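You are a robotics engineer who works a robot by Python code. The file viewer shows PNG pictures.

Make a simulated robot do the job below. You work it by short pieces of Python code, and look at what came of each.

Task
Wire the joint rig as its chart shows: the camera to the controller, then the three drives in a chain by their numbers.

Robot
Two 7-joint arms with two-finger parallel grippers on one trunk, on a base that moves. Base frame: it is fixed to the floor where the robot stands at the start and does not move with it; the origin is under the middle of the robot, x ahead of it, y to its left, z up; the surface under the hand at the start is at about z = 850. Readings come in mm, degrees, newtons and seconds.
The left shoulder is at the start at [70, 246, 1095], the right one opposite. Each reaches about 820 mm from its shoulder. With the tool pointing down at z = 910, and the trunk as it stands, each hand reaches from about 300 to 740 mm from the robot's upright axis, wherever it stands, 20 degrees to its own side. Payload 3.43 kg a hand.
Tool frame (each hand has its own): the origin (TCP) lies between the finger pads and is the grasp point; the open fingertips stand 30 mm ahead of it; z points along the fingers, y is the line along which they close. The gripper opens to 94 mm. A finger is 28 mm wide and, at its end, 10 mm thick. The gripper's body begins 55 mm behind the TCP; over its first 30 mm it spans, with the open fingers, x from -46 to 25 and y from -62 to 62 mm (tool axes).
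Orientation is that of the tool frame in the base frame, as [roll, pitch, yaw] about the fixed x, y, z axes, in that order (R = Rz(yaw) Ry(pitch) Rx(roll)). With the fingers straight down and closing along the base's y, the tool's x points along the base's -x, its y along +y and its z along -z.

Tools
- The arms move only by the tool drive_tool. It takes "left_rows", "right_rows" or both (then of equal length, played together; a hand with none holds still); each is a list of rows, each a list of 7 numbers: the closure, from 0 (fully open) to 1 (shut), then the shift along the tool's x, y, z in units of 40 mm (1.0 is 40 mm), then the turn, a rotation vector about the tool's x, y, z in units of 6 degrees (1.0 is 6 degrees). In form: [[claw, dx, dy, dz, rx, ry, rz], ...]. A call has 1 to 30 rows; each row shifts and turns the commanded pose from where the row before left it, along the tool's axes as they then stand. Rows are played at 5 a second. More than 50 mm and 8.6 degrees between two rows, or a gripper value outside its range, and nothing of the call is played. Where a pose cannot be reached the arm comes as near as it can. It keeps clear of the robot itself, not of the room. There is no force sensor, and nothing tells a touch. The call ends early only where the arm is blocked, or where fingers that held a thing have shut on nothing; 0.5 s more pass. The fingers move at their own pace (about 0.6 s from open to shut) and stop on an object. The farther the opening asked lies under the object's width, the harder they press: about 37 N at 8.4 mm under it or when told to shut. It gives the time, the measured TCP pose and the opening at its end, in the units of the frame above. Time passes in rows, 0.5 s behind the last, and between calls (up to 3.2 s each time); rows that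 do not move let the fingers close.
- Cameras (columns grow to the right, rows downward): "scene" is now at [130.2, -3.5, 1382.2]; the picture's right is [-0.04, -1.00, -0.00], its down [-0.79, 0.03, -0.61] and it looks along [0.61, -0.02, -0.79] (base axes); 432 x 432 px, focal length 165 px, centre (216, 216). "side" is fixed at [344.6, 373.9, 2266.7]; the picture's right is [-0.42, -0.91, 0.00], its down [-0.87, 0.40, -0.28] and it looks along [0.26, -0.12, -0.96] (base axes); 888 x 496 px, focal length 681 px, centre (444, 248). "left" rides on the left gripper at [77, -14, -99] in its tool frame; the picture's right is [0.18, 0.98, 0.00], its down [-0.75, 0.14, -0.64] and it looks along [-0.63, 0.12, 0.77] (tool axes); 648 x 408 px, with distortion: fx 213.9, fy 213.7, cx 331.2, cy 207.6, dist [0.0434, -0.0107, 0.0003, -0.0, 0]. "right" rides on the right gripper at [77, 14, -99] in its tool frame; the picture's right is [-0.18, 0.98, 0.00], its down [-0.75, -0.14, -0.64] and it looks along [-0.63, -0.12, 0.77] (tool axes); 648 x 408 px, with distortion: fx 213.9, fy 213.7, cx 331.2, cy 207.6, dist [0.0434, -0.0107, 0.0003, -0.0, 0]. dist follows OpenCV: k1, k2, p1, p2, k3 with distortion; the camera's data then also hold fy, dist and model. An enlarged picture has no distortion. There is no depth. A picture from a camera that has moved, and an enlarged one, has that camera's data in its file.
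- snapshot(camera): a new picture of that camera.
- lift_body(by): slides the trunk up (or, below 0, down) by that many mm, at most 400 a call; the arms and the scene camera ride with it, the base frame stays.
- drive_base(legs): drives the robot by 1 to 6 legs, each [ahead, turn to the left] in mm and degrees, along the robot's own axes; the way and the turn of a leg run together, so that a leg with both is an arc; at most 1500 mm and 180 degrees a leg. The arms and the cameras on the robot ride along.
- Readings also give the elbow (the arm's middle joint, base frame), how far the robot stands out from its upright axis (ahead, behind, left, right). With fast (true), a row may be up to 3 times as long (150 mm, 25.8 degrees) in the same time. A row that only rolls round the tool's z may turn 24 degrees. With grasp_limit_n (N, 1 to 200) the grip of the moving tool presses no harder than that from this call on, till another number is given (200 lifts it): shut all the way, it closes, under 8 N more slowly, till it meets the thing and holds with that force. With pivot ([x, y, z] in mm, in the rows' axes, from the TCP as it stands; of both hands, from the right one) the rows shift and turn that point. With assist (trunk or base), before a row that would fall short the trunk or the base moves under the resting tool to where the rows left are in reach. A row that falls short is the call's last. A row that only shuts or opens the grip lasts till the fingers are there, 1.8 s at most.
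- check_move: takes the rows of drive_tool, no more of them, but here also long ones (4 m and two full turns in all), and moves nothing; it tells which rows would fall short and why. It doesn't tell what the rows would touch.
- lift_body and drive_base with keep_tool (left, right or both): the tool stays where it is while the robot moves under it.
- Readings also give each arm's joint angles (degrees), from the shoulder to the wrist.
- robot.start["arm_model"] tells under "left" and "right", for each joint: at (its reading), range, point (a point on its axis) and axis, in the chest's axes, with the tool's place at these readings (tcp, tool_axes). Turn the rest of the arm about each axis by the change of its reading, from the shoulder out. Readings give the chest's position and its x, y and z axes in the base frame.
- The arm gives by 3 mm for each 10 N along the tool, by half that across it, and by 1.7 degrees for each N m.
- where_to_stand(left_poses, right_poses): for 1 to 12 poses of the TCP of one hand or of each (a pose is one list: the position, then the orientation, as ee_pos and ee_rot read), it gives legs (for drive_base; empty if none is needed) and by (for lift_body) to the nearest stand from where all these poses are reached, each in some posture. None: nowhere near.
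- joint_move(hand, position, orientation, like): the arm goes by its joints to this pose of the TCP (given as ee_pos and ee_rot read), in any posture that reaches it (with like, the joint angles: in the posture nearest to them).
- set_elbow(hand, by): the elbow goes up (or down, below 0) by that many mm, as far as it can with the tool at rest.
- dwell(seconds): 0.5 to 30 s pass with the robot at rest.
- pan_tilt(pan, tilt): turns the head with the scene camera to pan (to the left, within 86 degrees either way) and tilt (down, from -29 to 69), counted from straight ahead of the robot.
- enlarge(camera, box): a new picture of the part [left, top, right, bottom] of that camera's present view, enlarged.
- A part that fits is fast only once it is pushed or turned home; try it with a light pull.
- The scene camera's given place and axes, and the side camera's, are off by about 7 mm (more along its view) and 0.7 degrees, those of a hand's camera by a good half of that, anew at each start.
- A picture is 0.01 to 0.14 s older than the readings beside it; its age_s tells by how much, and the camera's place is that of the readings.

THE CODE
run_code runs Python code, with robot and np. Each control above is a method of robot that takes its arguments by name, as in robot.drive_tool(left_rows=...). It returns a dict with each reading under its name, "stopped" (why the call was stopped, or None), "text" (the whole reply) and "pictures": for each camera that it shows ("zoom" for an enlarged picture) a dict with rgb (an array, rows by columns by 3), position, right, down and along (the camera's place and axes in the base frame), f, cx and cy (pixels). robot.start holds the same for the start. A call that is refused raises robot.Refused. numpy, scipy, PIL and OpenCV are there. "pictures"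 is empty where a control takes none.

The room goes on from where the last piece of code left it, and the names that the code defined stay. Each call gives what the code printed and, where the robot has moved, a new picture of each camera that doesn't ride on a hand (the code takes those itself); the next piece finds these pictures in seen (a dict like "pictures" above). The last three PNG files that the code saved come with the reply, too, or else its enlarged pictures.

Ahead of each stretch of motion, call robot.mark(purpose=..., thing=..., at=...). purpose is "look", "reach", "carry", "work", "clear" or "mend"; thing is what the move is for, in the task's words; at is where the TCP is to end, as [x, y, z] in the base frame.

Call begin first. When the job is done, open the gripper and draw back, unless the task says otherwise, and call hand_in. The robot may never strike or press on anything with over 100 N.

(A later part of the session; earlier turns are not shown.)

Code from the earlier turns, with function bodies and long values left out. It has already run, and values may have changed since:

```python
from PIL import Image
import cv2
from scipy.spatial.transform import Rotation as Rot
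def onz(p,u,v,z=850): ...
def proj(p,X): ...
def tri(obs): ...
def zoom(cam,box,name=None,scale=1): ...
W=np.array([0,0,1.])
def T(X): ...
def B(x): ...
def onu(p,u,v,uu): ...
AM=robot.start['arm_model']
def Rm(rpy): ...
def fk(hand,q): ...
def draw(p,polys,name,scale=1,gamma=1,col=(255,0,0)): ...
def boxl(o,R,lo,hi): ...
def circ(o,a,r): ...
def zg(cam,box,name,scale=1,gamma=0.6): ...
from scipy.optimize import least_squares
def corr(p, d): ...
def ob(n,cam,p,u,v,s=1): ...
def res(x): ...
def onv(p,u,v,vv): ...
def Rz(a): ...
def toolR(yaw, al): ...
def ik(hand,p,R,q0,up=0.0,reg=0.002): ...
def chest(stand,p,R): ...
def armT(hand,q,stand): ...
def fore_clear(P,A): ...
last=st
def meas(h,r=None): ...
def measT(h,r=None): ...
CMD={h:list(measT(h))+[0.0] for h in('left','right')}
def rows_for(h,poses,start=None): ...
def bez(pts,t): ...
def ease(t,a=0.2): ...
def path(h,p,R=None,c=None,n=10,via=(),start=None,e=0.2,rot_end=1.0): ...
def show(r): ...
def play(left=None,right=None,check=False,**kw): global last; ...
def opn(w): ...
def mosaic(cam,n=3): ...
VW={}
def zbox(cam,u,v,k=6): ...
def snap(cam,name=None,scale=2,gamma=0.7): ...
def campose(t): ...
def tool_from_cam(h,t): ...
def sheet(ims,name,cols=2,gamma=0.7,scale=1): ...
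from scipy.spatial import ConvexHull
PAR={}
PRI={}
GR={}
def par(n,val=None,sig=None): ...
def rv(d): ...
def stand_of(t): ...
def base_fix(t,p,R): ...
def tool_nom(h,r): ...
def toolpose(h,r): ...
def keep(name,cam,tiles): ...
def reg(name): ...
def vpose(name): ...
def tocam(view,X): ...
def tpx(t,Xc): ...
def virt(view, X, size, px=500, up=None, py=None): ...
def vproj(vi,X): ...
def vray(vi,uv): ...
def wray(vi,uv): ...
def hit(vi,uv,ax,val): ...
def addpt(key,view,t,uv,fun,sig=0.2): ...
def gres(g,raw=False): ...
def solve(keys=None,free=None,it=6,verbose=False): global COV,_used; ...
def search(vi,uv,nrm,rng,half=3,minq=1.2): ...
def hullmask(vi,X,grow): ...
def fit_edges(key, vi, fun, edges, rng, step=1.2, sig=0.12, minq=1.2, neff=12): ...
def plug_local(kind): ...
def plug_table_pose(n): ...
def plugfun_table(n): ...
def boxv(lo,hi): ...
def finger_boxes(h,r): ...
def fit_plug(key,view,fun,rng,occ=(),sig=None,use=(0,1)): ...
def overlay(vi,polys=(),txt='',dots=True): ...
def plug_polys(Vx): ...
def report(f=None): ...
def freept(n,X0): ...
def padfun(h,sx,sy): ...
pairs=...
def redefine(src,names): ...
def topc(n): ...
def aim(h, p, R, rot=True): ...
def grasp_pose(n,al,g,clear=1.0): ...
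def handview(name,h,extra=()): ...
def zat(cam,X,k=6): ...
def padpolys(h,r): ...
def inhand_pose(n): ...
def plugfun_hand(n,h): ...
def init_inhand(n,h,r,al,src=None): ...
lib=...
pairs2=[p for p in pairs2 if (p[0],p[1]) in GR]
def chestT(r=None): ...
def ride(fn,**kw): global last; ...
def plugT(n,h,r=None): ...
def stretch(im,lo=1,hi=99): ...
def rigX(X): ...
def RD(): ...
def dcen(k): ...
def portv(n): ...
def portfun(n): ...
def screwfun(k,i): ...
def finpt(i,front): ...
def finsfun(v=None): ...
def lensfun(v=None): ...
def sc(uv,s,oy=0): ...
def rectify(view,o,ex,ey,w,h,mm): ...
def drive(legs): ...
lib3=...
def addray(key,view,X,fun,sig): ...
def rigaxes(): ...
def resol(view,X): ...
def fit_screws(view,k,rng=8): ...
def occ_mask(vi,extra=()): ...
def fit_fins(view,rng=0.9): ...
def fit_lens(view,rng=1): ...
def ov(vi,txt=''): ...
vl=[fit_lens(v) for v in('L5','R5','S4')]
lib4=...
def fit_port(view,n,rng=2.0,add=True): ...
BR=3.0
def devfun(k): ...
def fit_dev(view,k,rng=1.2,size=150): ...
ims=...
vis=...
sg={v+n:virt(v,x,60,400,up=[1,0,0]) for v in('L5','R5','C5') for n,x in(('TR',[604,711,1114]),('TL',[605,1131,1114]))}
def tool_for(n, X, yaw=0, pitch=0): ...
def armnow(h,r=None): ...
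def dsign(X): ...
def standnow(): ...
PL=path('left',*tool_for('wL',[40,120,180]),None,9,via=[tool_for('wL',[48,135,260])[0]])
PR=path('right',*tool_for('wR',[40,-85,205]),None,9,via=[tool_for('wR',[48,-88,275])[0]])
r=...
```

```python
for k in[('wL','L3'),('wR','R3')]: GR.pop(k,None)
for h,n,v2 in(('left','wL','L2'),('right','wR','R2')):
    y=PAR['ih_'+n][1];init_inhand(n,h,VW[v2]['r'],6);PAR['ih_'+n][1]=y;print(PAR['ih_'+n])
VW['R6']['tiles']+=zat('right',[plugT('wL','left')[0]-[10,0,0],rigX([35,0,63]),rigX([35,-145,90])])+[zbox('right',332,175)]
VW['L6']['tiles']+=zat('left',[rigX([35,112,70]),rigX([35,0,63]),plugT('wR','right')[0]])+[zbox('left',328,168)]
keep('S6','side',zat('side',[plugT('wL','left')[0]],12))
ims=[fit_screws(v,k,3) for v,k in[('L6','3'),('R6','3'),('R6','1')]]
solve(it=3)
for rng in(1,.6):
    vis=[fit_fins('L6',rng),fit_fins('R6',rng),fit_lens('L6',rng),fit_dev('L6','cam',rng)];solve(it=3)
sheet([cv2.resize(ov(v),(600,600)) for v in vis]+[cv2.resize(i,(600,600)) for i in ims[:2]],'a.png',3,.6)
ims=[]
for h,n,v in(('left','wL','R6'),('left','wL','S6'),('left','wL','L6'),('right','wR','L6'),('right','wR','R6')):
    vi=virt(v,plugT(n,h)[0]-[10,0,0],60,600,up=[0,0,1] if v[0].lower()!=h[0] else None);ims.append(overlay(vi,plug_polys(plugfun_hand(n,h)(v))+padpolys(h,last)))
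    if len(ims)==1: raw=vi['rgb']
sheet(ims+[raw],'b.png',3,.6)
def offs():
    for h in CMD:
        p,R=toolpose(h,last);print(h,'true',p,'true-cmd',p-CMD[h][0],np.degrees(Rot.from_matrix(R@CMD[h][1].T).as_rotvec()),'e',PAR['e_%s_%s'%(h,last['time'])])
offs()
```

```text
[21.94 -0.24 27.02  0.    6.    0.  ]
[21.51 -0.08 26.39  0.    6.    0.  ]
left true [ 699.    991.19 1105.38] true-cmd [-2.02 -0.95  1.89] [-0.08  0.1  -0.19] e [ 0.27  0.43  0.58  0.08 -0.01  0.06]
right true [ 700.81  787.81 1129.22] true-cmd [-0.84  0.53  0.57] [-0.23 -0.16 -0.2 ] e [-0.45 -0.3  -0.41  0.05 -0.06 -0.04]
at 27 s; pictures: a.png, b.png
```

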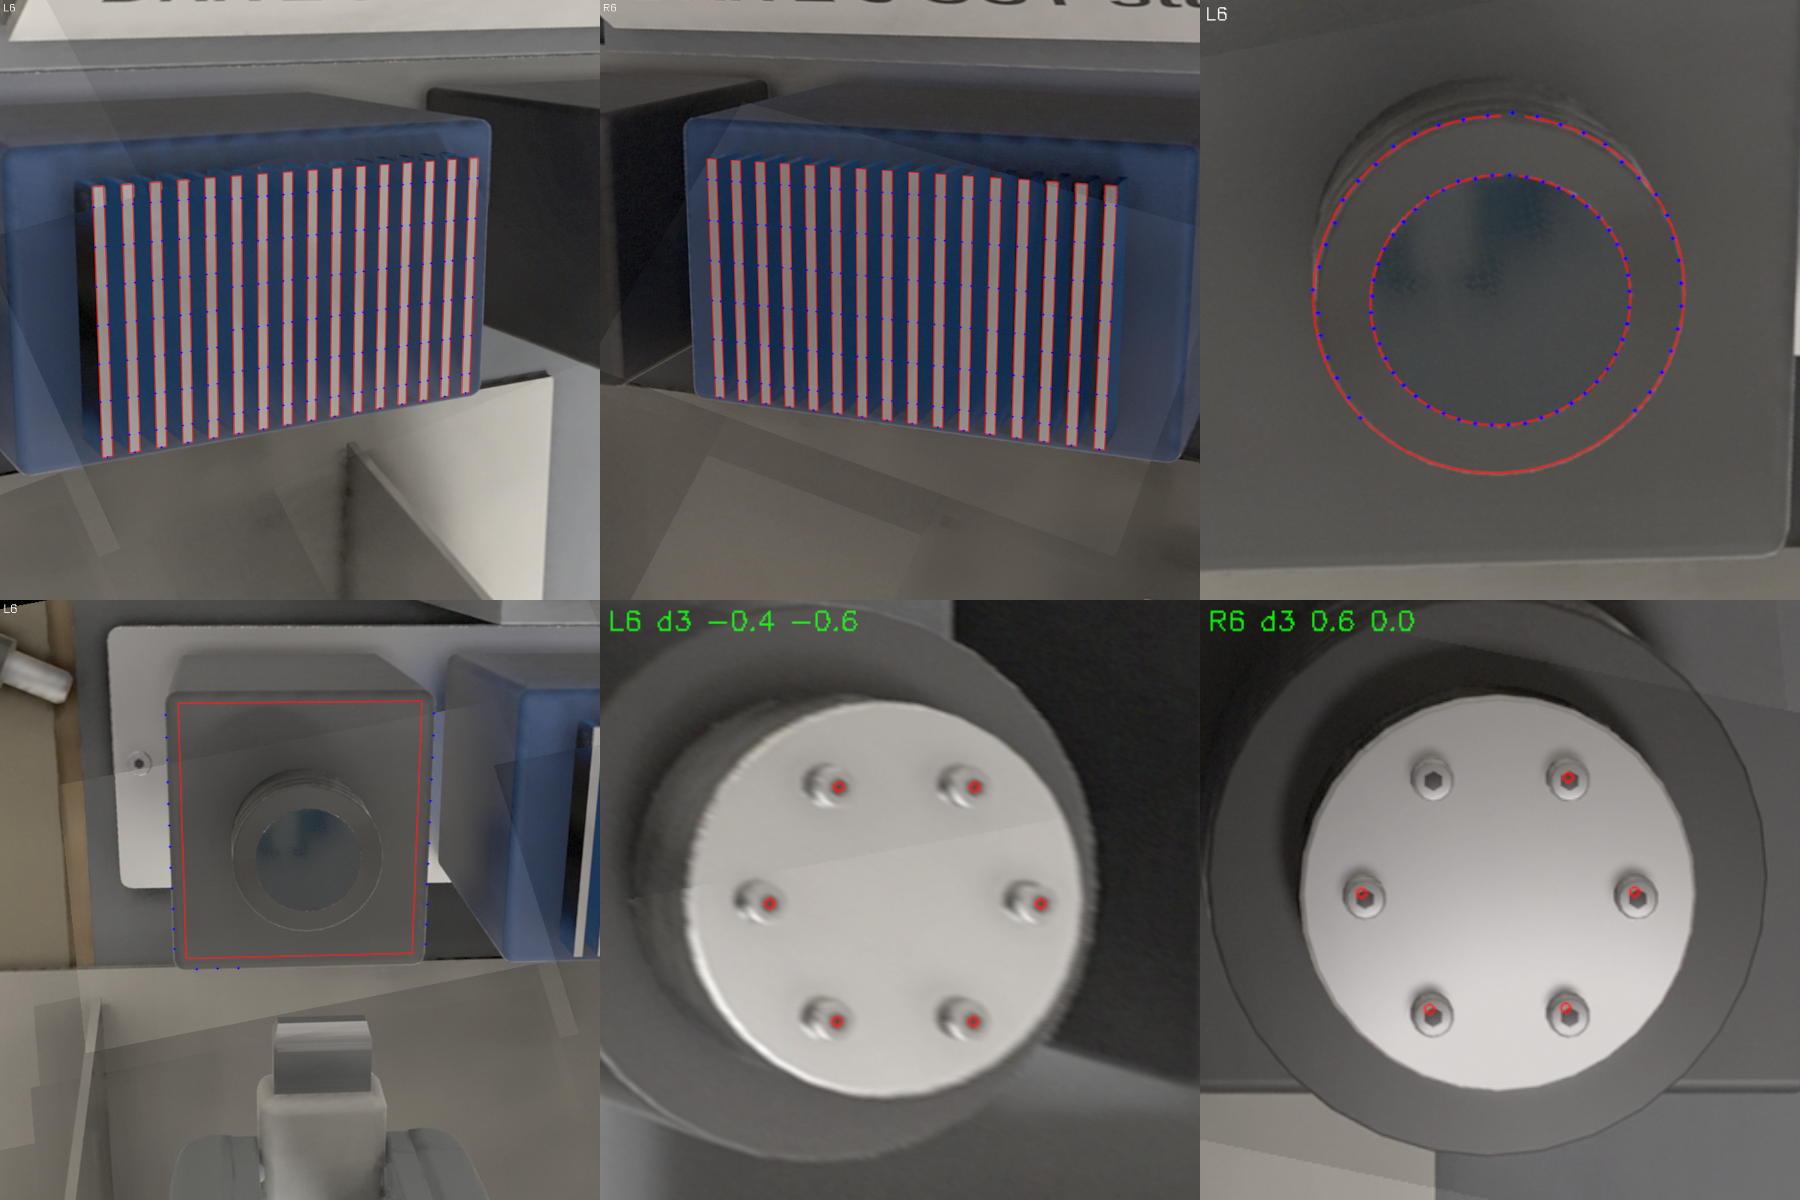

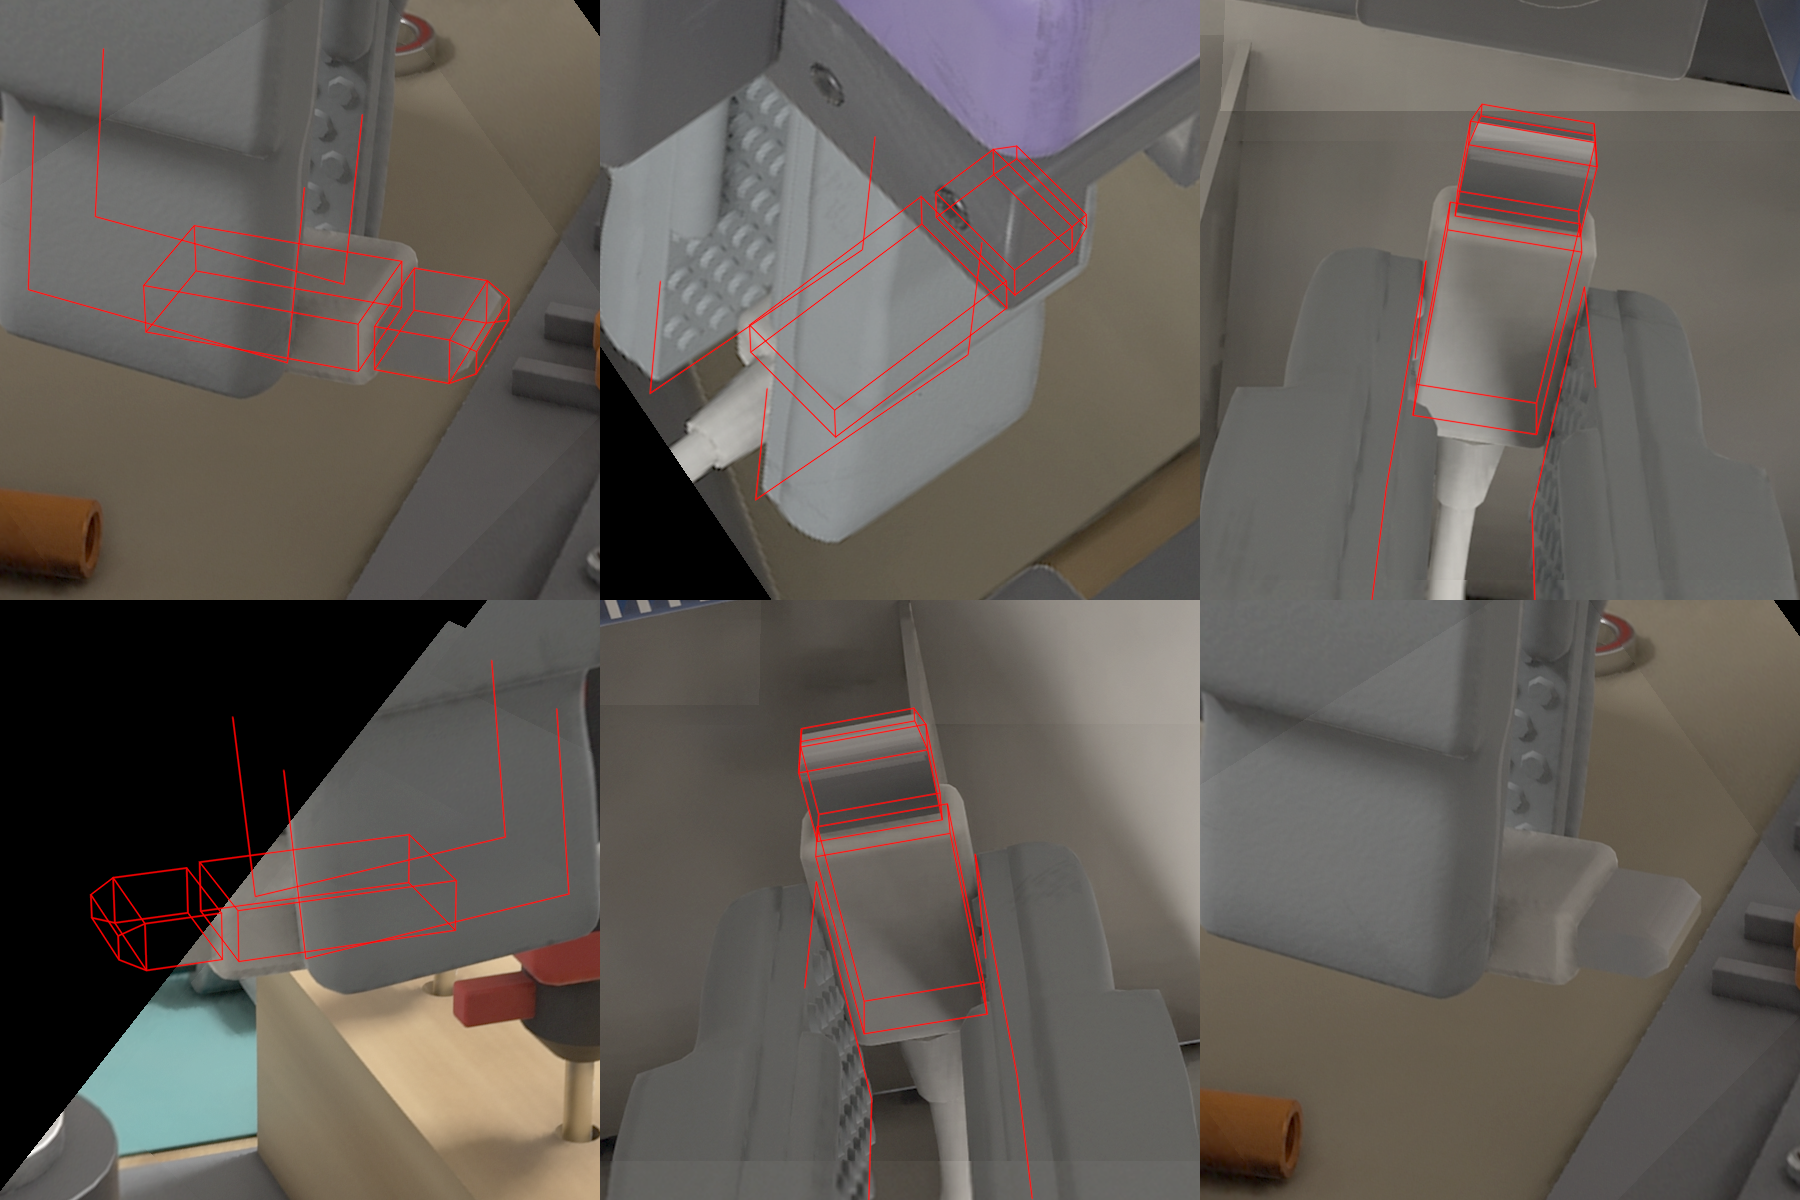

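```python
lib3=lib3.replace("(bg-g)*(bg/bg.max())**2,(0,0),4)","(bg-g)*(bg/bg.max())**2,(0,0),5.5)").replace("(27,27)","(35,35)");redefine(lib3,['fit_screws'])
def ownrect(n,h,v,zoff=2.3):
    p,R=plugT(n,h,VW[v]['r']);return rectify(v,p+R@[-10,0,zoff],-R[:,1],-R[:,0],300,700,1/14)
ims=[stretch(ownrect('wL','left',v)) for v in('L3','L4','L6')]+[stretch(ownrect('wR','right',v)) for v in('R3','R4','R6')]
for im in ims:
    for y in(70,210,574): cv2.line(im,(0,y),(40,y),(255,0,0),1);cv2.line(im,(260,y),(300,y),(255,0,0),1)
sheet(ims,'a.png',6,1)
for rng in(1,.6,.4):
    vis=[fit_plug('wL','R6',plugfun_hand('wL','left'),rng,finger_boxes('left',last)[:2]),fit_plug('wL','L6',plugfun_hand('wL','left'),rng,finger_boxes('left',last),rear=True),fit_plug('wR','R6',plugfun_hand('wR','right'),rng,finger_boxes('right',last),rear=True)]
    solve(lambda k:k[1] in('R6','L6') and k[0][0]=='w',lambda p:p[:2]=='ih')
print(PAR['ih_wL'],COV['ih_wL'],PAR['ih_wR'],COV['ih_wR'])
sheet([overlay(v,plug_polys(v['fun'](v['view']))) for v in vis],'b.png',3,.6,1.5)
```

```text
[22.25 -0.32 26.7  -0.68  5.34  0.05] [0.03 0.03 0.05 0.39 0.19 0.3 ] [21.87 -0.09 26.84 -0.01  4.45  0.46] [0.23 0.06 0.46 0.69 0.41 0.37]
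at 27 s; pictures: a.png, b.png
```

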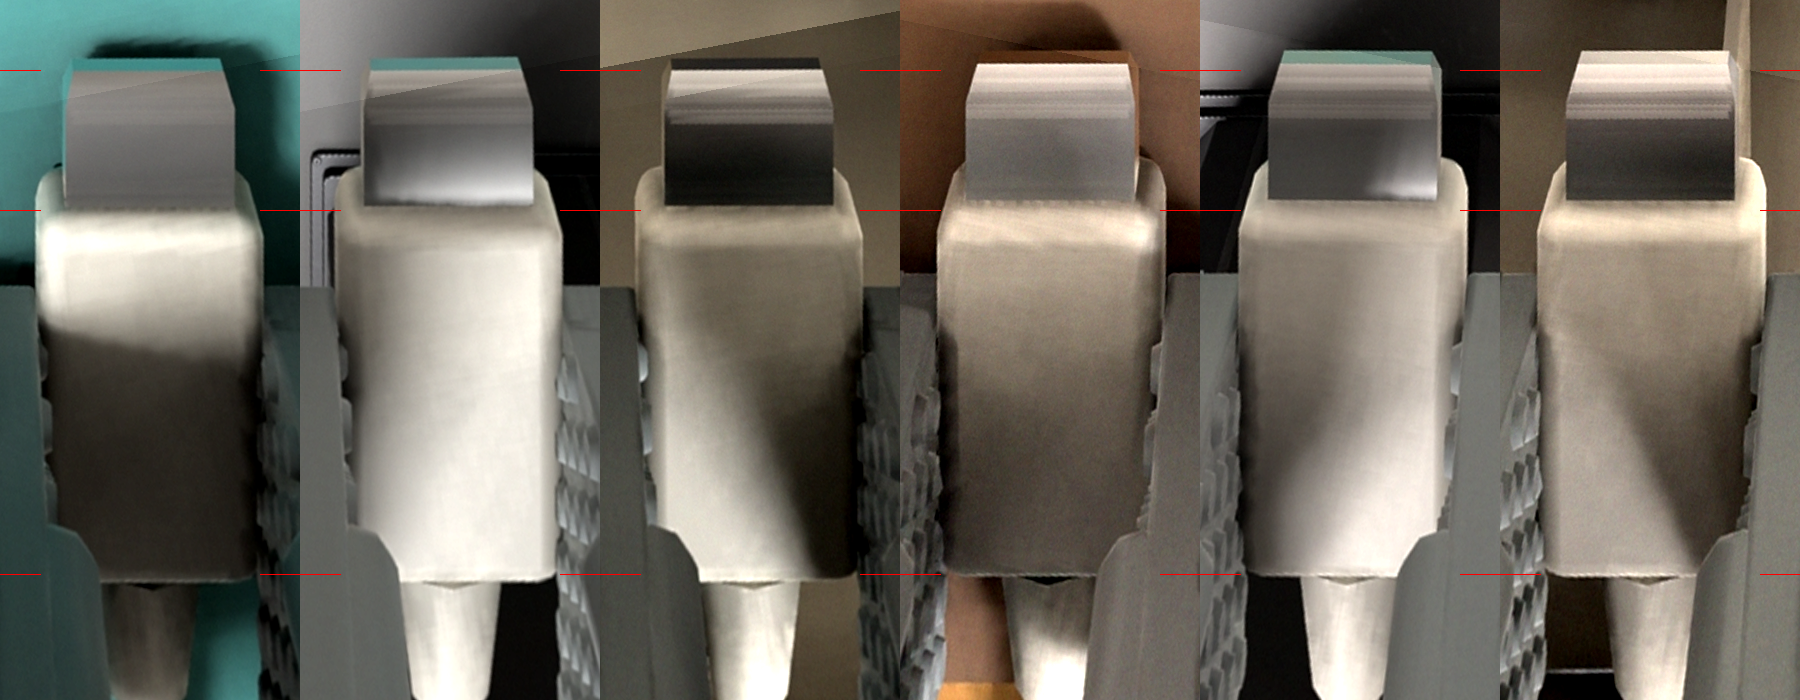

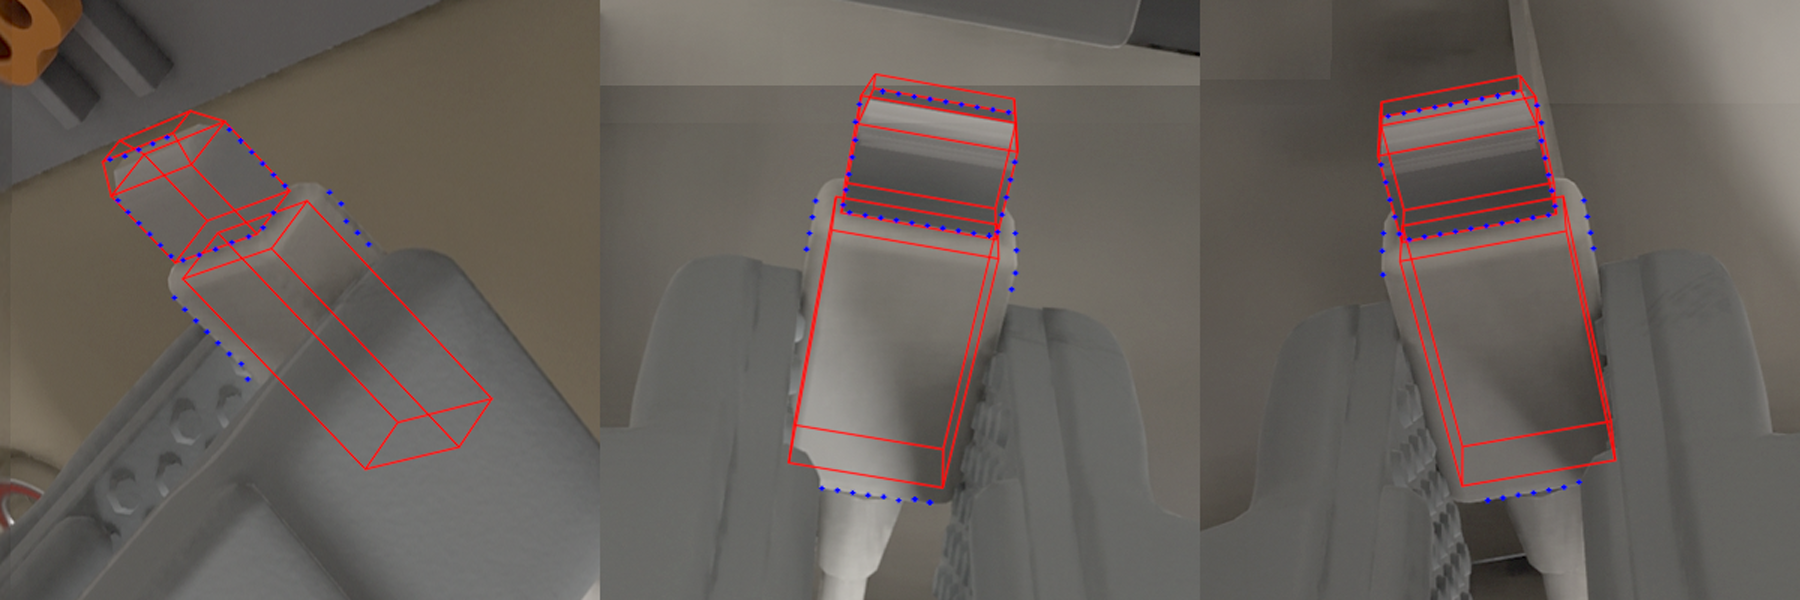

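```python
lib=lib.replace("if front and 1 in use and (o-Vx[8])","if key[0]!='w' and front and 1 in use and (o-Vx[8])");redefine(lib,['fit_plug'])
PRI['dim_w'][0][3]=9.7;PRI['dim_w'][1][3]=.05
for n,v in pairs:
    if n[0]=='w': fit_plug(n,v,plugfun_table(n),.4)
for n,v,h in pairs2:
    if n[0]=='w': fit_plug(n,v,plugfun_table(n),.4,finger_boxes(h,VW[v]['r']),rear=True)
for v,k in[('R6','3'),('R6','1'),('R5','3')]: fit_screws(v,k,3)
for it in range(2):
    for h,n,v2 in(('left','wL','L2'),('right','wR','R2')):
        y=PAR['ih_'+n][1];init_inhand(n,h,VW[v2]['r'],6);PAR['ih_'+n][1]=y;PRI['ih_'+n][1][:]=[.5,.5,.35,.3,.25,.3];print(PAR['ih_'+n])
    fit_plug('wL','R6',plugfun_hand('wL','left'),.5,finger_boxes('left',last)[:2]);fit_plug('wL','L6',plugfun_hand('wL','left'),.5,finger_boxes('left',last),rear=True);fit_plug('wR','R6',plugfun_hand('wR','right'),.5,finger_boxes('right',last),rear=True)
    solve()
for n in ['ih_wL','ih_wR','rig','rd_t','m_left','m_right','pad']: print(n,PAR[n],COV[n])
offs()
robot.mark(purpose='carry',thing='white lead, plug for CAMERA USB',at=B(tool_for('wL',[-13,112,0])[0]).tolist())
r=robot.set_elbow(hand='left',by=60);last=r;show(r)
```

```text
[22.03 -0.32 26.83  0.    6.    0.  ]
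[21.49 -0.09 26.37  0.    6.    0.  ]
[21.9  -0.31 26.88  0.    6.    0.  ]
[21.52 -0.12 26.21  0.    6.    0.  ]
ih_wL [22.22 -0.3  26.7   0.05  5.6  -0.01] [0.17 0.09 0.26 0.26 0.18 0.22]
ih_wR [21.46 -0.14 26.52  0.04  6.18  0.12] [0.2  0.1  0.28 0.28 0.2  0.25]
rig [680.16 872.43 894.96  -0.2 ] [0.74 0.43 0.37 0.04]
rd_t [35.49 14.99 90.36 44.99 28.04 63.06 71.55 11.92 17.09  1.1 ] [0.1  0.02 0.19 0.02 0.03 0.18 0.24 0.04 0.04 0.01]
m_left [ 2.58  1.28  1.33  0.16 -0.21  0.16] [0.18 0.23 0.29 0.07 0.06 0.05]
m_right [-1.66 -3.58  1.9   0.51 -0.03  0.35] [0.19 0.25 0.31 0.07 0.06 0.05]
pad [13.98  0.86 29.78] [0.07 0.09 0.24]
left true [ 699.05  991.14 1105.42] true-cmd [-1.98 -1.01  1.93] [-0.09  0.05 -0.18] e [ 0.13  0.36  0.62  0.08 -0.05  0.06]
right true [ 701.23  787.99 1129.38] true-cmd [-0.42  0.71  0.72] [-0.31 -0.1  -0.21] e [-0.25 -0.13 -0.29 -0.02  0.   -0.06]
t 27.9 stopped None chest [ 220.1   907.19 1249.1 ] base [440.6, 825.3, -15.3]
  left [ 697.38  991.14 1105.4 ] err [-3.64 -1.    1.91] rot [-0.15  0.06 -0.24] w 14.5 q [ 136.   17.   42.   99.  -19.  -76. -110.] elb [ 510. 1216. 1435.]
  right [ 702.51  787.55 1128.4 ] err [ 0.87  0.27 -0.25] rot [-0.29 -0.04 -0.06] w 14.6 q [ 152.   -7.   16.   97.   20.  -71. -143.] elb [ 447.  701. 1487.]
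at 28 s; pictures: scene, side
```

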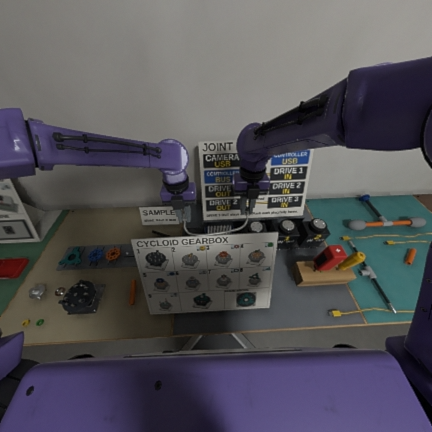

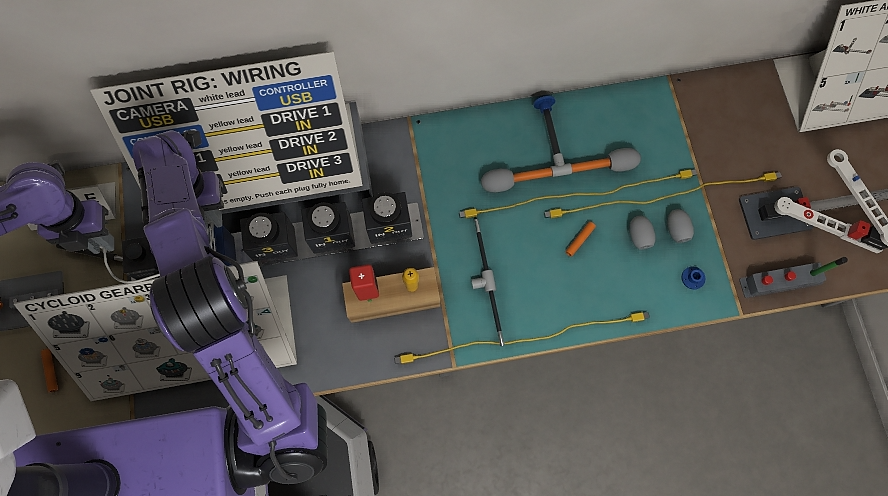

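```python
OFF={}
def setoff(r=None,hs=('left','right')):
    for h in hs:
        p,R=toolpose(h,r or last);OFF[h]=(p-CMD[h][0],R@CMD[h][1].T);print(h,'true-cmd',OFF[h][0],np.degrees(Rot.from_matrix(OFF[h][1]).as_rotvec()))
setoff(VW['L6']['r'])
def cmd_for(n,h,X,yaw=0,pitch=0):
    p,R=tool_for(n,X,yaw,pitch);return p-OFF[h][0],OFF[h][1].T@R
def torig(X): r=PAR['rig'];return (np.array(X)-r[:3])@rv([0,0,r[3]])
def plug_rig(n,h,r=None):
    p,R=plugT(n,h,r);return torig(p),np.degrees(Rot.from_matrix(rv([0,0,-PAR['rig'][3]])@R).as_rotvec())
PL=path('left',*cmd_for('wL','left',[-13,112,35]),None,9,via=[cmd_for('wL','left',[-13,112,105])[0]])
PR=path('right',*cmd_for('wR','right',[-3,-55,95]),None,9,via=[cmd_for('wR','right',[10,-60,150])[0]])
for x in PL: print(torig(x[0]+OFF['left'][0]+x[1]@inhand_pose('wL')[0]),dsign(x[0]+OFF['left'][0]+x[1]@[-46,0,-65]).round(),dsign(x[0]+OFF['left'][0]+x[1]@[-46,0,-105]).round())
r=play(PL,PR,check=True)
if 'every row' in r['text']:
    r=play(PL,PR)
    for h in CMD: print(h,fore_clear(*armnow(h)))
    handview('L7','left',[(328,168)]);handview('R7','right',[(332,175)])
    pl=snap('left','a.png');pr=snap('right','b.png')
    keep('C7','scene',zat('scene',[armnow('left')[0][5]]));keep('S7','side',zat('side',[armnow('left')[0][5]]))
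    sheet([VW['C7']['tiles'][0]['rgb'],VW['S7']['tiles'][0]['rgb']],'c.png',2)
```

```text
left true-cmd [-1.98 -1.01  1.93] [-0.09  0.05 -0.18]
right true-cmd [-0.42  0.71  0.72] [-0.31 -0.1  -0.21]
[ 34.97 118.65 176.86] 74.0 109.0
[ 25.54 117.35 161.52] 57.0 91.0
[ 15.07 115.92 142.27] 37.0 70.0
[  5.89 114.66 122.37] 21.0 48.0
[ -1.77 113.61 101.83] 21.0 27.0
[ -7.64 112.82  80.7 ] 27.0 11.0
[-11.45 112.3   59.1 ] 34.0 18.0
[-12.87 112.12  41.11] 42.0 25.0
[-12.97 112.11  35.02] 45.0 28.0
left_rows 9 max mm 21.911023027779542 max deg 0.08449910691606154
right_rows 9 max mm 17.083872921499157 max deg 0.046679363569992735
every row is in reach
t 30.2 stopped None chest [ 220.35  909.01 1249.7 ] base [440.6, 825.3, -15.3]
  left [646.46 986.34 958.  ] err [-3.56  1.08  1.23] rot [-0.24 -0.04 -0.18] w 14.5 q [ 124.   11.   35.  107.  -38.  -50. -107.] elb [ 547. 1187. 1390.]
  right [ 657.52  817.33 1017.4 ] err [-1.38  0.61 -0.52] rot [-0.35  0.21 -0.17] w 14.6 q [ 142.   -9.   21.  105.    7.  -49. -141.] elb [ 483.  712. 1457.]
left (np.float64(72.12766399415914), np.float64(67.52415905759158), array([-0.27,  0.6 ,  0.76]))
right (np.float64(125.32324834782592), np.float64(117.78155835487046), array([-0.52, -0.29,  0.8 ]))
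at 30 s; pictures: scene, side, a.png, b.png, c.png
```

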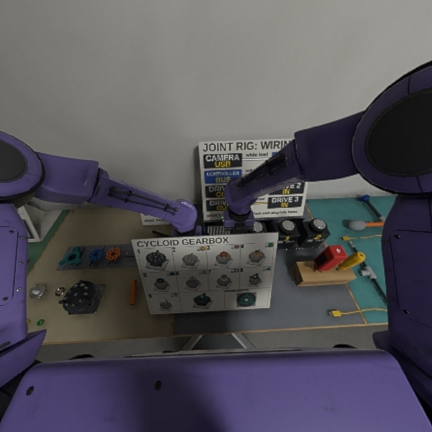

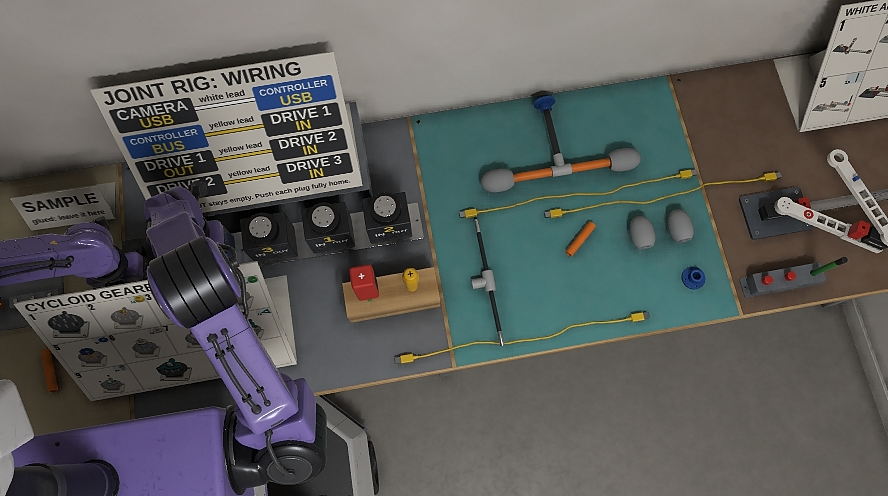

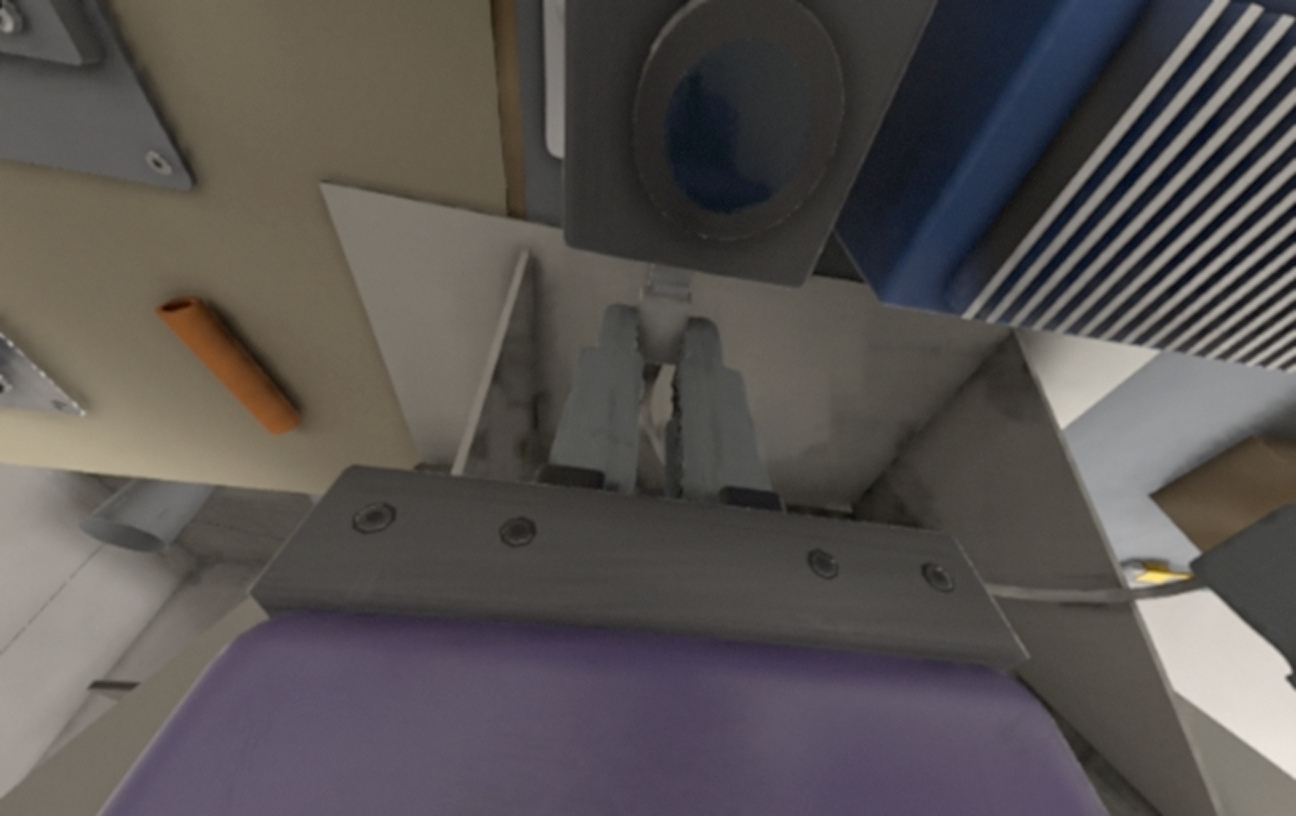

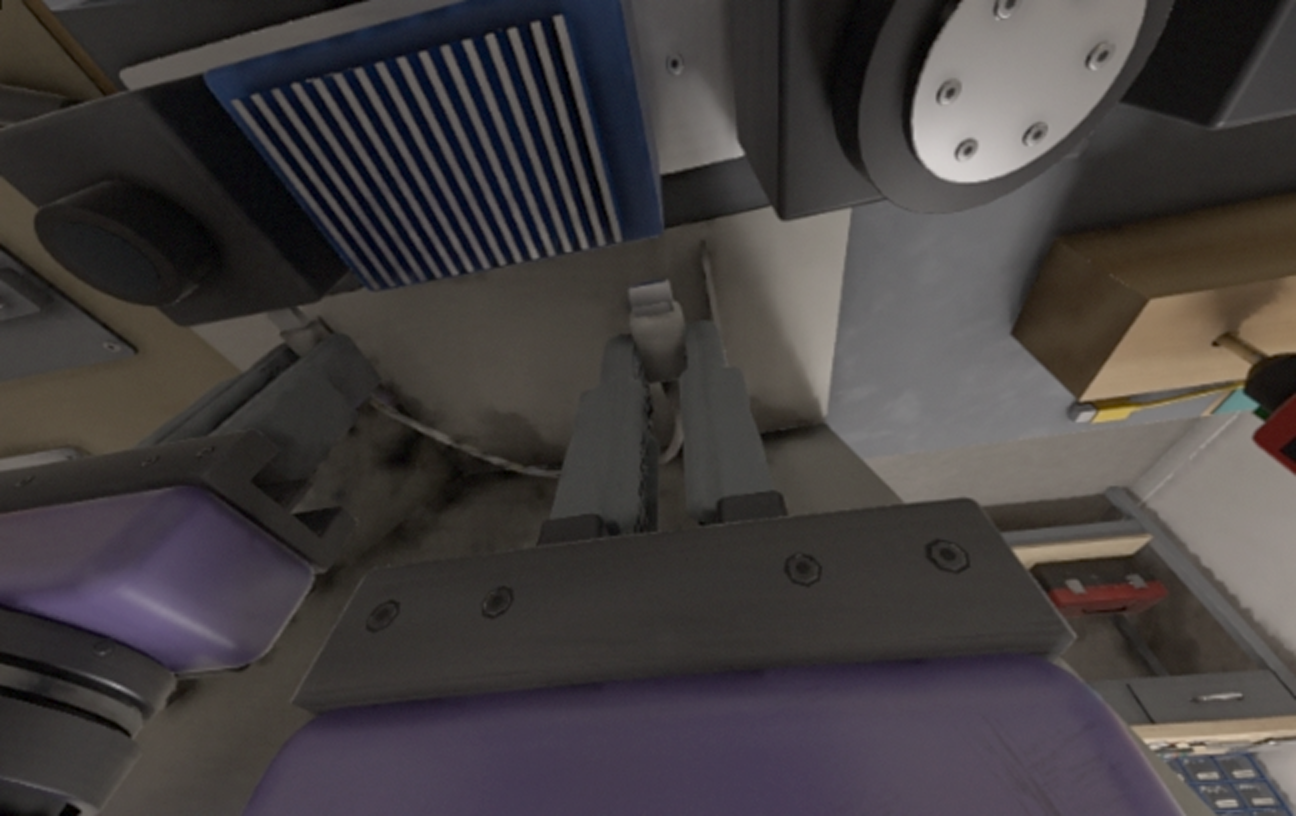

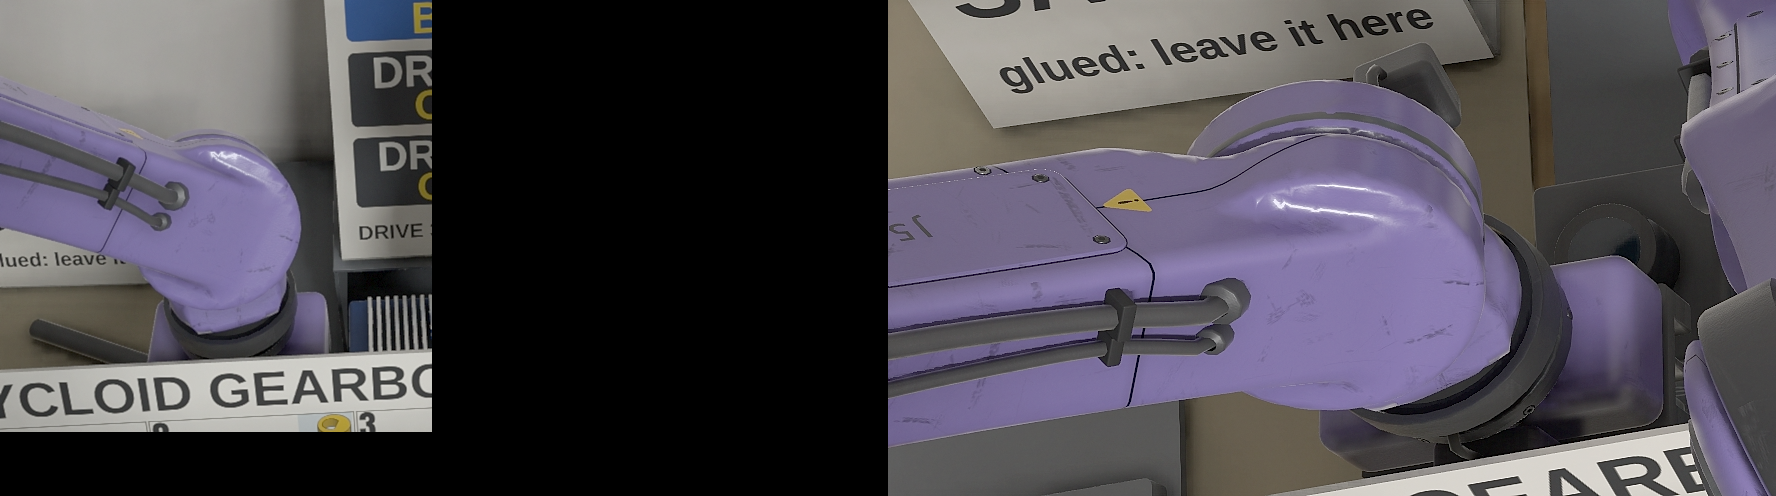

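```python
lib5=r'''
def best_tile(view,C):
    best=None
    for t in VW[view]['tiles']:
        if (C[:,2]<3).any(): return None
        uv=tpx(t,C);H,Wd=t['rgb'].shape[:2]
        if uv.min()>1 and uv[:,0].max()<Wd-2 and uv[:,1].max()<H-2 and (best is None or t['f']>best['f']): best=t
    return best
def blocked(o,X,occ):
    for p,R,lo,hi in occ:
        a=(o-p)@R;d=(X-p)@R-a;d=np.where(np.abs(d)<1e-9,1e-9,d);t1=(np.array(lo)-a)/d;t2=(np.array(hi)-a)/d
        tn=np.minimum(t1,t2).max();tf=np.maximum(t1,t2).min()
        if tn<tf and tn<1 and tf>0: return True
    return False
def hand_occ(r,plug=True,m=1.0):
    out=[]
    for h in('left','right'):
        p,R=toolpose(h,r);w=r[h+'_gripper_width']/2
        bs=[((-24,-52,-70),(24,52,-55)),((-26,-48,-110),(26,48,-70)),((-14,w,-55),(14,w+11,30)),((-14,-w-11,-55),(14,-w,30)),((-14,w,-55),(14,w+19,8)),((-14,-w-19,-55),(14,-w,8))]+([((-10,-9,20),(42,9,34))] if plug and w<9 else [])
        out+=[(p,R,np.array(lo)-m,np.array(hi)+m) for lo,hi in bs]
    return out
def edges3(key,view,fun,edges,rng,step=4,sig=0.08,minq=1.0,neff=10,occ=(),gam=0.8):
    Vx=fun(view);o,R=vpose(view);rows=[];dots=[];rss=[]
    for i,j,rad,cen in edges:
        L=np.linalg.norm(Vx[j]-Vx[i]);tg=(Vx[j]-Vx[i])/L;m=max(1,int(L/step))
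        for t in (np.arange(m)+.5)/m:
            X=Vx[i]*(1-t)+Vx[j]*t;d=X-o;dist=np.linalg.norm(d);d=d/dist;n=np.cross(tg,d)
            if np.linalg.norm(n)<.15: continue
            n/=np.linalg.norm(n)
            if cen is not None and n@(X-cen)<0:n=-n
            X0=X+n*rad
            if blocked(o,X0,occ): continue
            hl=min(step,L)*.35;tl=best_tile(view,(np.array([X0+a*(rng*1.2+.2)*n+b*hl*tg for a in(1,-1) for b in(1,-1)])-o)@R)
            if tl is None: continue
            if ('F',gam) not in tl: tl['F',gam]=cv2.GaussianBlur((255*(tl['rgb']/255.)**gam).astype('f4'),(0,0),0.9)
            rs=((X-o)@R)[2]/tl['f'];k=int(max(rng,2*rs)/rs*2)+1;s=np.arange(-k,k+1)*rs/2
            uv=tpx(tl,(X0+s[:,None,None]*n+np.linspace(-hl,hl,9)[None,:,None]*tg-o)@R).astype('f4')
            pr=cv2.remap(tl['F',gam],uv[...,0],uv[...,1],cv2.INTER_LINEAR,borderMode=cv2.BORDER_REPLICATE).mean(1);g=np.linalg.norm(pr[2:]-pr[:-2],axis=1);s=s[1:-1]
            pk=[a for a in range(1,len(g)-1) if g[a]>=g[a-1] and g[a]>=g[a+1] and g[a]>minq]
            if not pk: continue
            a=max(pk,key=lambda a:g[a]*np.exp(-.5*(s[a]/max(rng,2*rs))**2));sb=s[a]+rs*.25*(g[a-1]-g[a+1])/(g[a-1]-2*g[a]+g[a+1]-1e-9)
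            Y=X0+sb*n;N=np.cross(tg,Y-o);N/=np.linalg.norm(N);N*=np.sign(N@n);rows.append((i,j,t,rad,N@R));dots.append((Y-o)@R);rss.append(rs)
    if len(rows)<3: GR.pop((key,view),None);return
    k=max(1,np.sqrt(len(rows)/neff))
    GR[(key,view)]=dict(view=view,fun=fun,I=np.array([r[0] for r in rows]),J=np.array([r[1] for r in rows]),t=np.array([r[2] for r in rows]),rad=np.array([r[3] for r in rows]),N=np.array([r[4] for r in rows]),sig=np.maximum(sig,.4*np.array(rss))*k,rob=1.5/k,dots=np.array(dots))
def discfun(k):
    def f(v=None):
        a,b=RD();c=par('rd_c',[22,88.3,31,84],[1,1.5,1.5,2]);t=np.arange(48)*np.pi/24
        return rigX(np.vstack([np.c_[b[0]+r*np.cos(t),dcen(k)+r*np.sin(t),np.ones(48)*z] for r,z in((c[0],c[1]),(c[2],c[3]))]))
    return f
def rig_occ(skip=None):
    a,b=RD();p=PAR['rig'][:3];R=rv([0,0,PAR['rig'][3]]);out=[]
    for k,lo,hi in [('cam',(.5,80,-40),(70.5,144,51)),('ctl',(.5,-60,-40),(70.5,60,51)),('fins',(7,-47,51),(64,47,63.3)),('lens',(18,94.5,51),(53,129.5,71))]+[(k,(.5,dcen(k)-46,-40),(70.5,dcen(k)+46,61)) for k in '123']+[('disc'+k,(4,dcen(k)-31,61),(67,dcen(k)+31,85)) for k in '123']:
        if k!=skip: out.append((p,R,lo,hi))
    return out
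def fit_rig(view,rng,maxd=260):
    o=vpose(view)[0];ho=hand_occ(VW[view]['r']);oc=torig(o)
    if abs(oc[1])<maxd:
        edges3('fins',view,finsfun,[(4*i+j,4*i+(j+1)%4,0,None) for i in range(16) for j in(1,3) if abs(45-6*i-oc[1])<2.2*(oc[2]-63)],min(rng,.6),14,minq=2,occ=ho+rig_occ('fins'))
        edges3('finends',view,finsfun,[(4*i+2,4*i+3,0,None) for i in range(16)],rng,3,minq=2,neff=6,occ=ho+rig_occ('fins'))
    if abs(oc[1]-112)<120: edges3('lens',view,lensfun,[(k+i,k+(i+1)%48,0,None) for k in(0,48) for i in range(48)],rng,3,minq=.5,neff=8,occ=ho+rig_occ('lens'))
    for k in['cam','ctl','3','1','2']:
        fun=devfun(k);Vx=fun();c=Vx.mean(0)
        if abs(c[1]-o[1])>maxd*.7: continue
        E=[(1,3,BR,c)] if o[0]>Vx[1,0] else []
        if o[1]>Vx[1,1]+3:E.append((1,5,BR,c))
        if o[1]<Vx[3,1]-3:E.append((3,7,BR,c))
        if o[0]>Vx[1,0] and o[1]<Vx[1,1]-8:E.append((0,1,BR,c))
        if o[0]>Vx[1,0] and o[1]>Vx[3,1]+8:E.append((2,3,BR,c))
        edges3('dev'+k,view,fun,E,rng,5,sig=.15,minq=.5,neff=4,occ=ho+rig_occ(k))
        if k in '123':
            cd=discfun(k)()[:48].mean(0);Vd=discfun(k)()
            edges3('disc'+k,view,discfun(k),[(b+i,b+(i+1)%48,0,None) for b in(0,48) for i in range(48) if (Vd[b+i]-cd)[:2]@(Vd[b+i]-o)[:2]>0],rng,5,sig=.15,minq=1,neff=6,occ=ho+rig_occ('disc'+k))
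def showfit(view,name=None,f=330,wh=(1200,640),cy=420,gamma=.6):
    g=np.stack(np.meshgrid((np.arange(wh[0])-wh[0]/2+.5)/f,(np.arange(wh[1])-cy+.5)/f),-1);D=np.concatenate([g,np.ones(g.shape[:2]+(1,))],-1);im=np.zeros(g.shape[:2]+(3,),np.uint8)
    for t in sorted(VW[view]['tiles'],key=lambda t:-t['f']):
        uv=tpx(t,D).astype('f4');H,Wd=t['rgb'].shape[:2];m=(uv[...,0]>1)&(uv[...,0]<Wd-2)&(uv[...,1]>1)&(uv[...,1]<H-2);im[m]=cv2.remap(t['rgb'],uv[...,0],uv[...,1],cv2.INTER_LINEAR)[m]
    im=(255*(im/255.)**gamma).astype(np.uint8)
    for k,g in GR.items():
        if k[1]==view and 'dots' in g:
            for q,r in zip(tpx(dict(f=f,cx=wh[0]/2,cy=cy),g['dots']),gres(g,True)): cv2.circle(im,tuple(np.round(q*16).astype(int)),20,(0,255,0) if abs(r)<.15 else (255,0,0),-1,cv2.LINE_AA,4)
    if name: Image.fromarray(im).save(name)
    return im
def locate(views,rngs=(2,1,.6,.4),screws=()):
    for v in views:
        toolpose(VW[v]['cam'],VW[v]['r']);PRI['e_%s_%s'%(VW[v]['cam'],VW[v]['r']['time'])][1][:3]=1.0
    for v,k in screws: fit_screws(v,k,4)
    if screws: solve(lambda k:k[1] in views,lambda p:p[:2]=='e_')
    for rng in rngs:
        for v in views:
            fit_rig(v,rng)
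            if rng>1: GR.pop(('fins',v),None)
        solve(lambda k:k[1] in views,lambda p:p[:2]=='e_')
    report(lambda k:k[1] in views and len(GR[k]['I'])>2)
'''
exec(lib5);discfun('1')()
locate(['L7','R7'],screws=[('R7','3')])
solve()
showfit('L7','a.png');showfit('R7','b.png')
setoff();print(plug_rig('wL','left'),plug_rig('wR','right'))
for n in ['ih_wL','ih_wR','rig','rd_t','rd_b','rd_c','m_left','m_right','e_left_30.2','e_right_30.2']: print(n,PAR[n],COV[n])
```

```text
('finends', 'L7') 15 0.03 | ('lens', 'L7') 89 0.07 | ('devcam', 'L7') 29 0.16 | ('devctl', 'L7') 13 0.07 | ('finends', 'R7') 15 0.05 | ('devcam', 'R7') 18 0.10 | ('devctl', 'R7') 46 0.07 | ('dev3', 'R7') 21 0.05 | ('disc3', 'R7') 37 0.16 | ('fins', 'L7') 58 0.03 | ('fins', 'R7') 125 0.01 | 
left true-cmd [-2.87  1.46  1.85] [-0.18  0.06 -0.22]
right true-cmd [-0.31  1.12 -0.24] [-0.37  0.22 -0.28]
(array([-13.88, 114.39,  34.85]), array([-0.1 ,  0.  , -0.05])) (array([ -3.02, -54.65,  93.9 ]), array([-0.06,  0.33, -0.08]))
ih_wL [22.21 -0.3  26.73  0.04  5.59 -0.03] [0.17 0.09 0.26 0.26 0.18 0.22]
ih_wR [21.46 -0.14 26.51  0.04  6.18  0.12] [0.2  0.1  0.28 0.28 0.2  0.25]
rig [680.13 872.44 895.01  -0.2 ] [0.73 0.43 0.37 0.04]
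rd_t [35.5  14.99 90.32 44.98 28.05 63.08 71.52 11.92 17.07  1.1 ] [0.1  0.02 0.18 0.02 0.02 0.17 0.22 0.03 0.04 0.01]
rd_b [35.04 31.87 60.11 45.84 51.02 60.87] [0.06 0.06 0.08 0.08 0.22 0.33]
rd_c [21.75 89.09 31.33 83.62] [0.24 0.42 0.31 0.49]
m_left [ 2.57  1.22  1.29  0.13 -0.21  0.16] [0.17 0.22 0.29 0.06 0.05 0.05]
m_right [-1.71 -3.58  1.86  0.51 -0.01  0.36] [0.18 0.24 0.31 0.07 0.06 0.05]
e_left_30.2 [ 0.07  0.74 -0.16 -0.04  0.04 -0.01] [0.34 0.29 0.3  0.07 0.08 0.05]
e_right_30.2 [ 0.83  0.56 -0.2  -0.06 -0.02 -0.02] [0.32 0.28 0.28 0.06 0.08 0.05]
at 30 s; pictures: a.png, b.png
```

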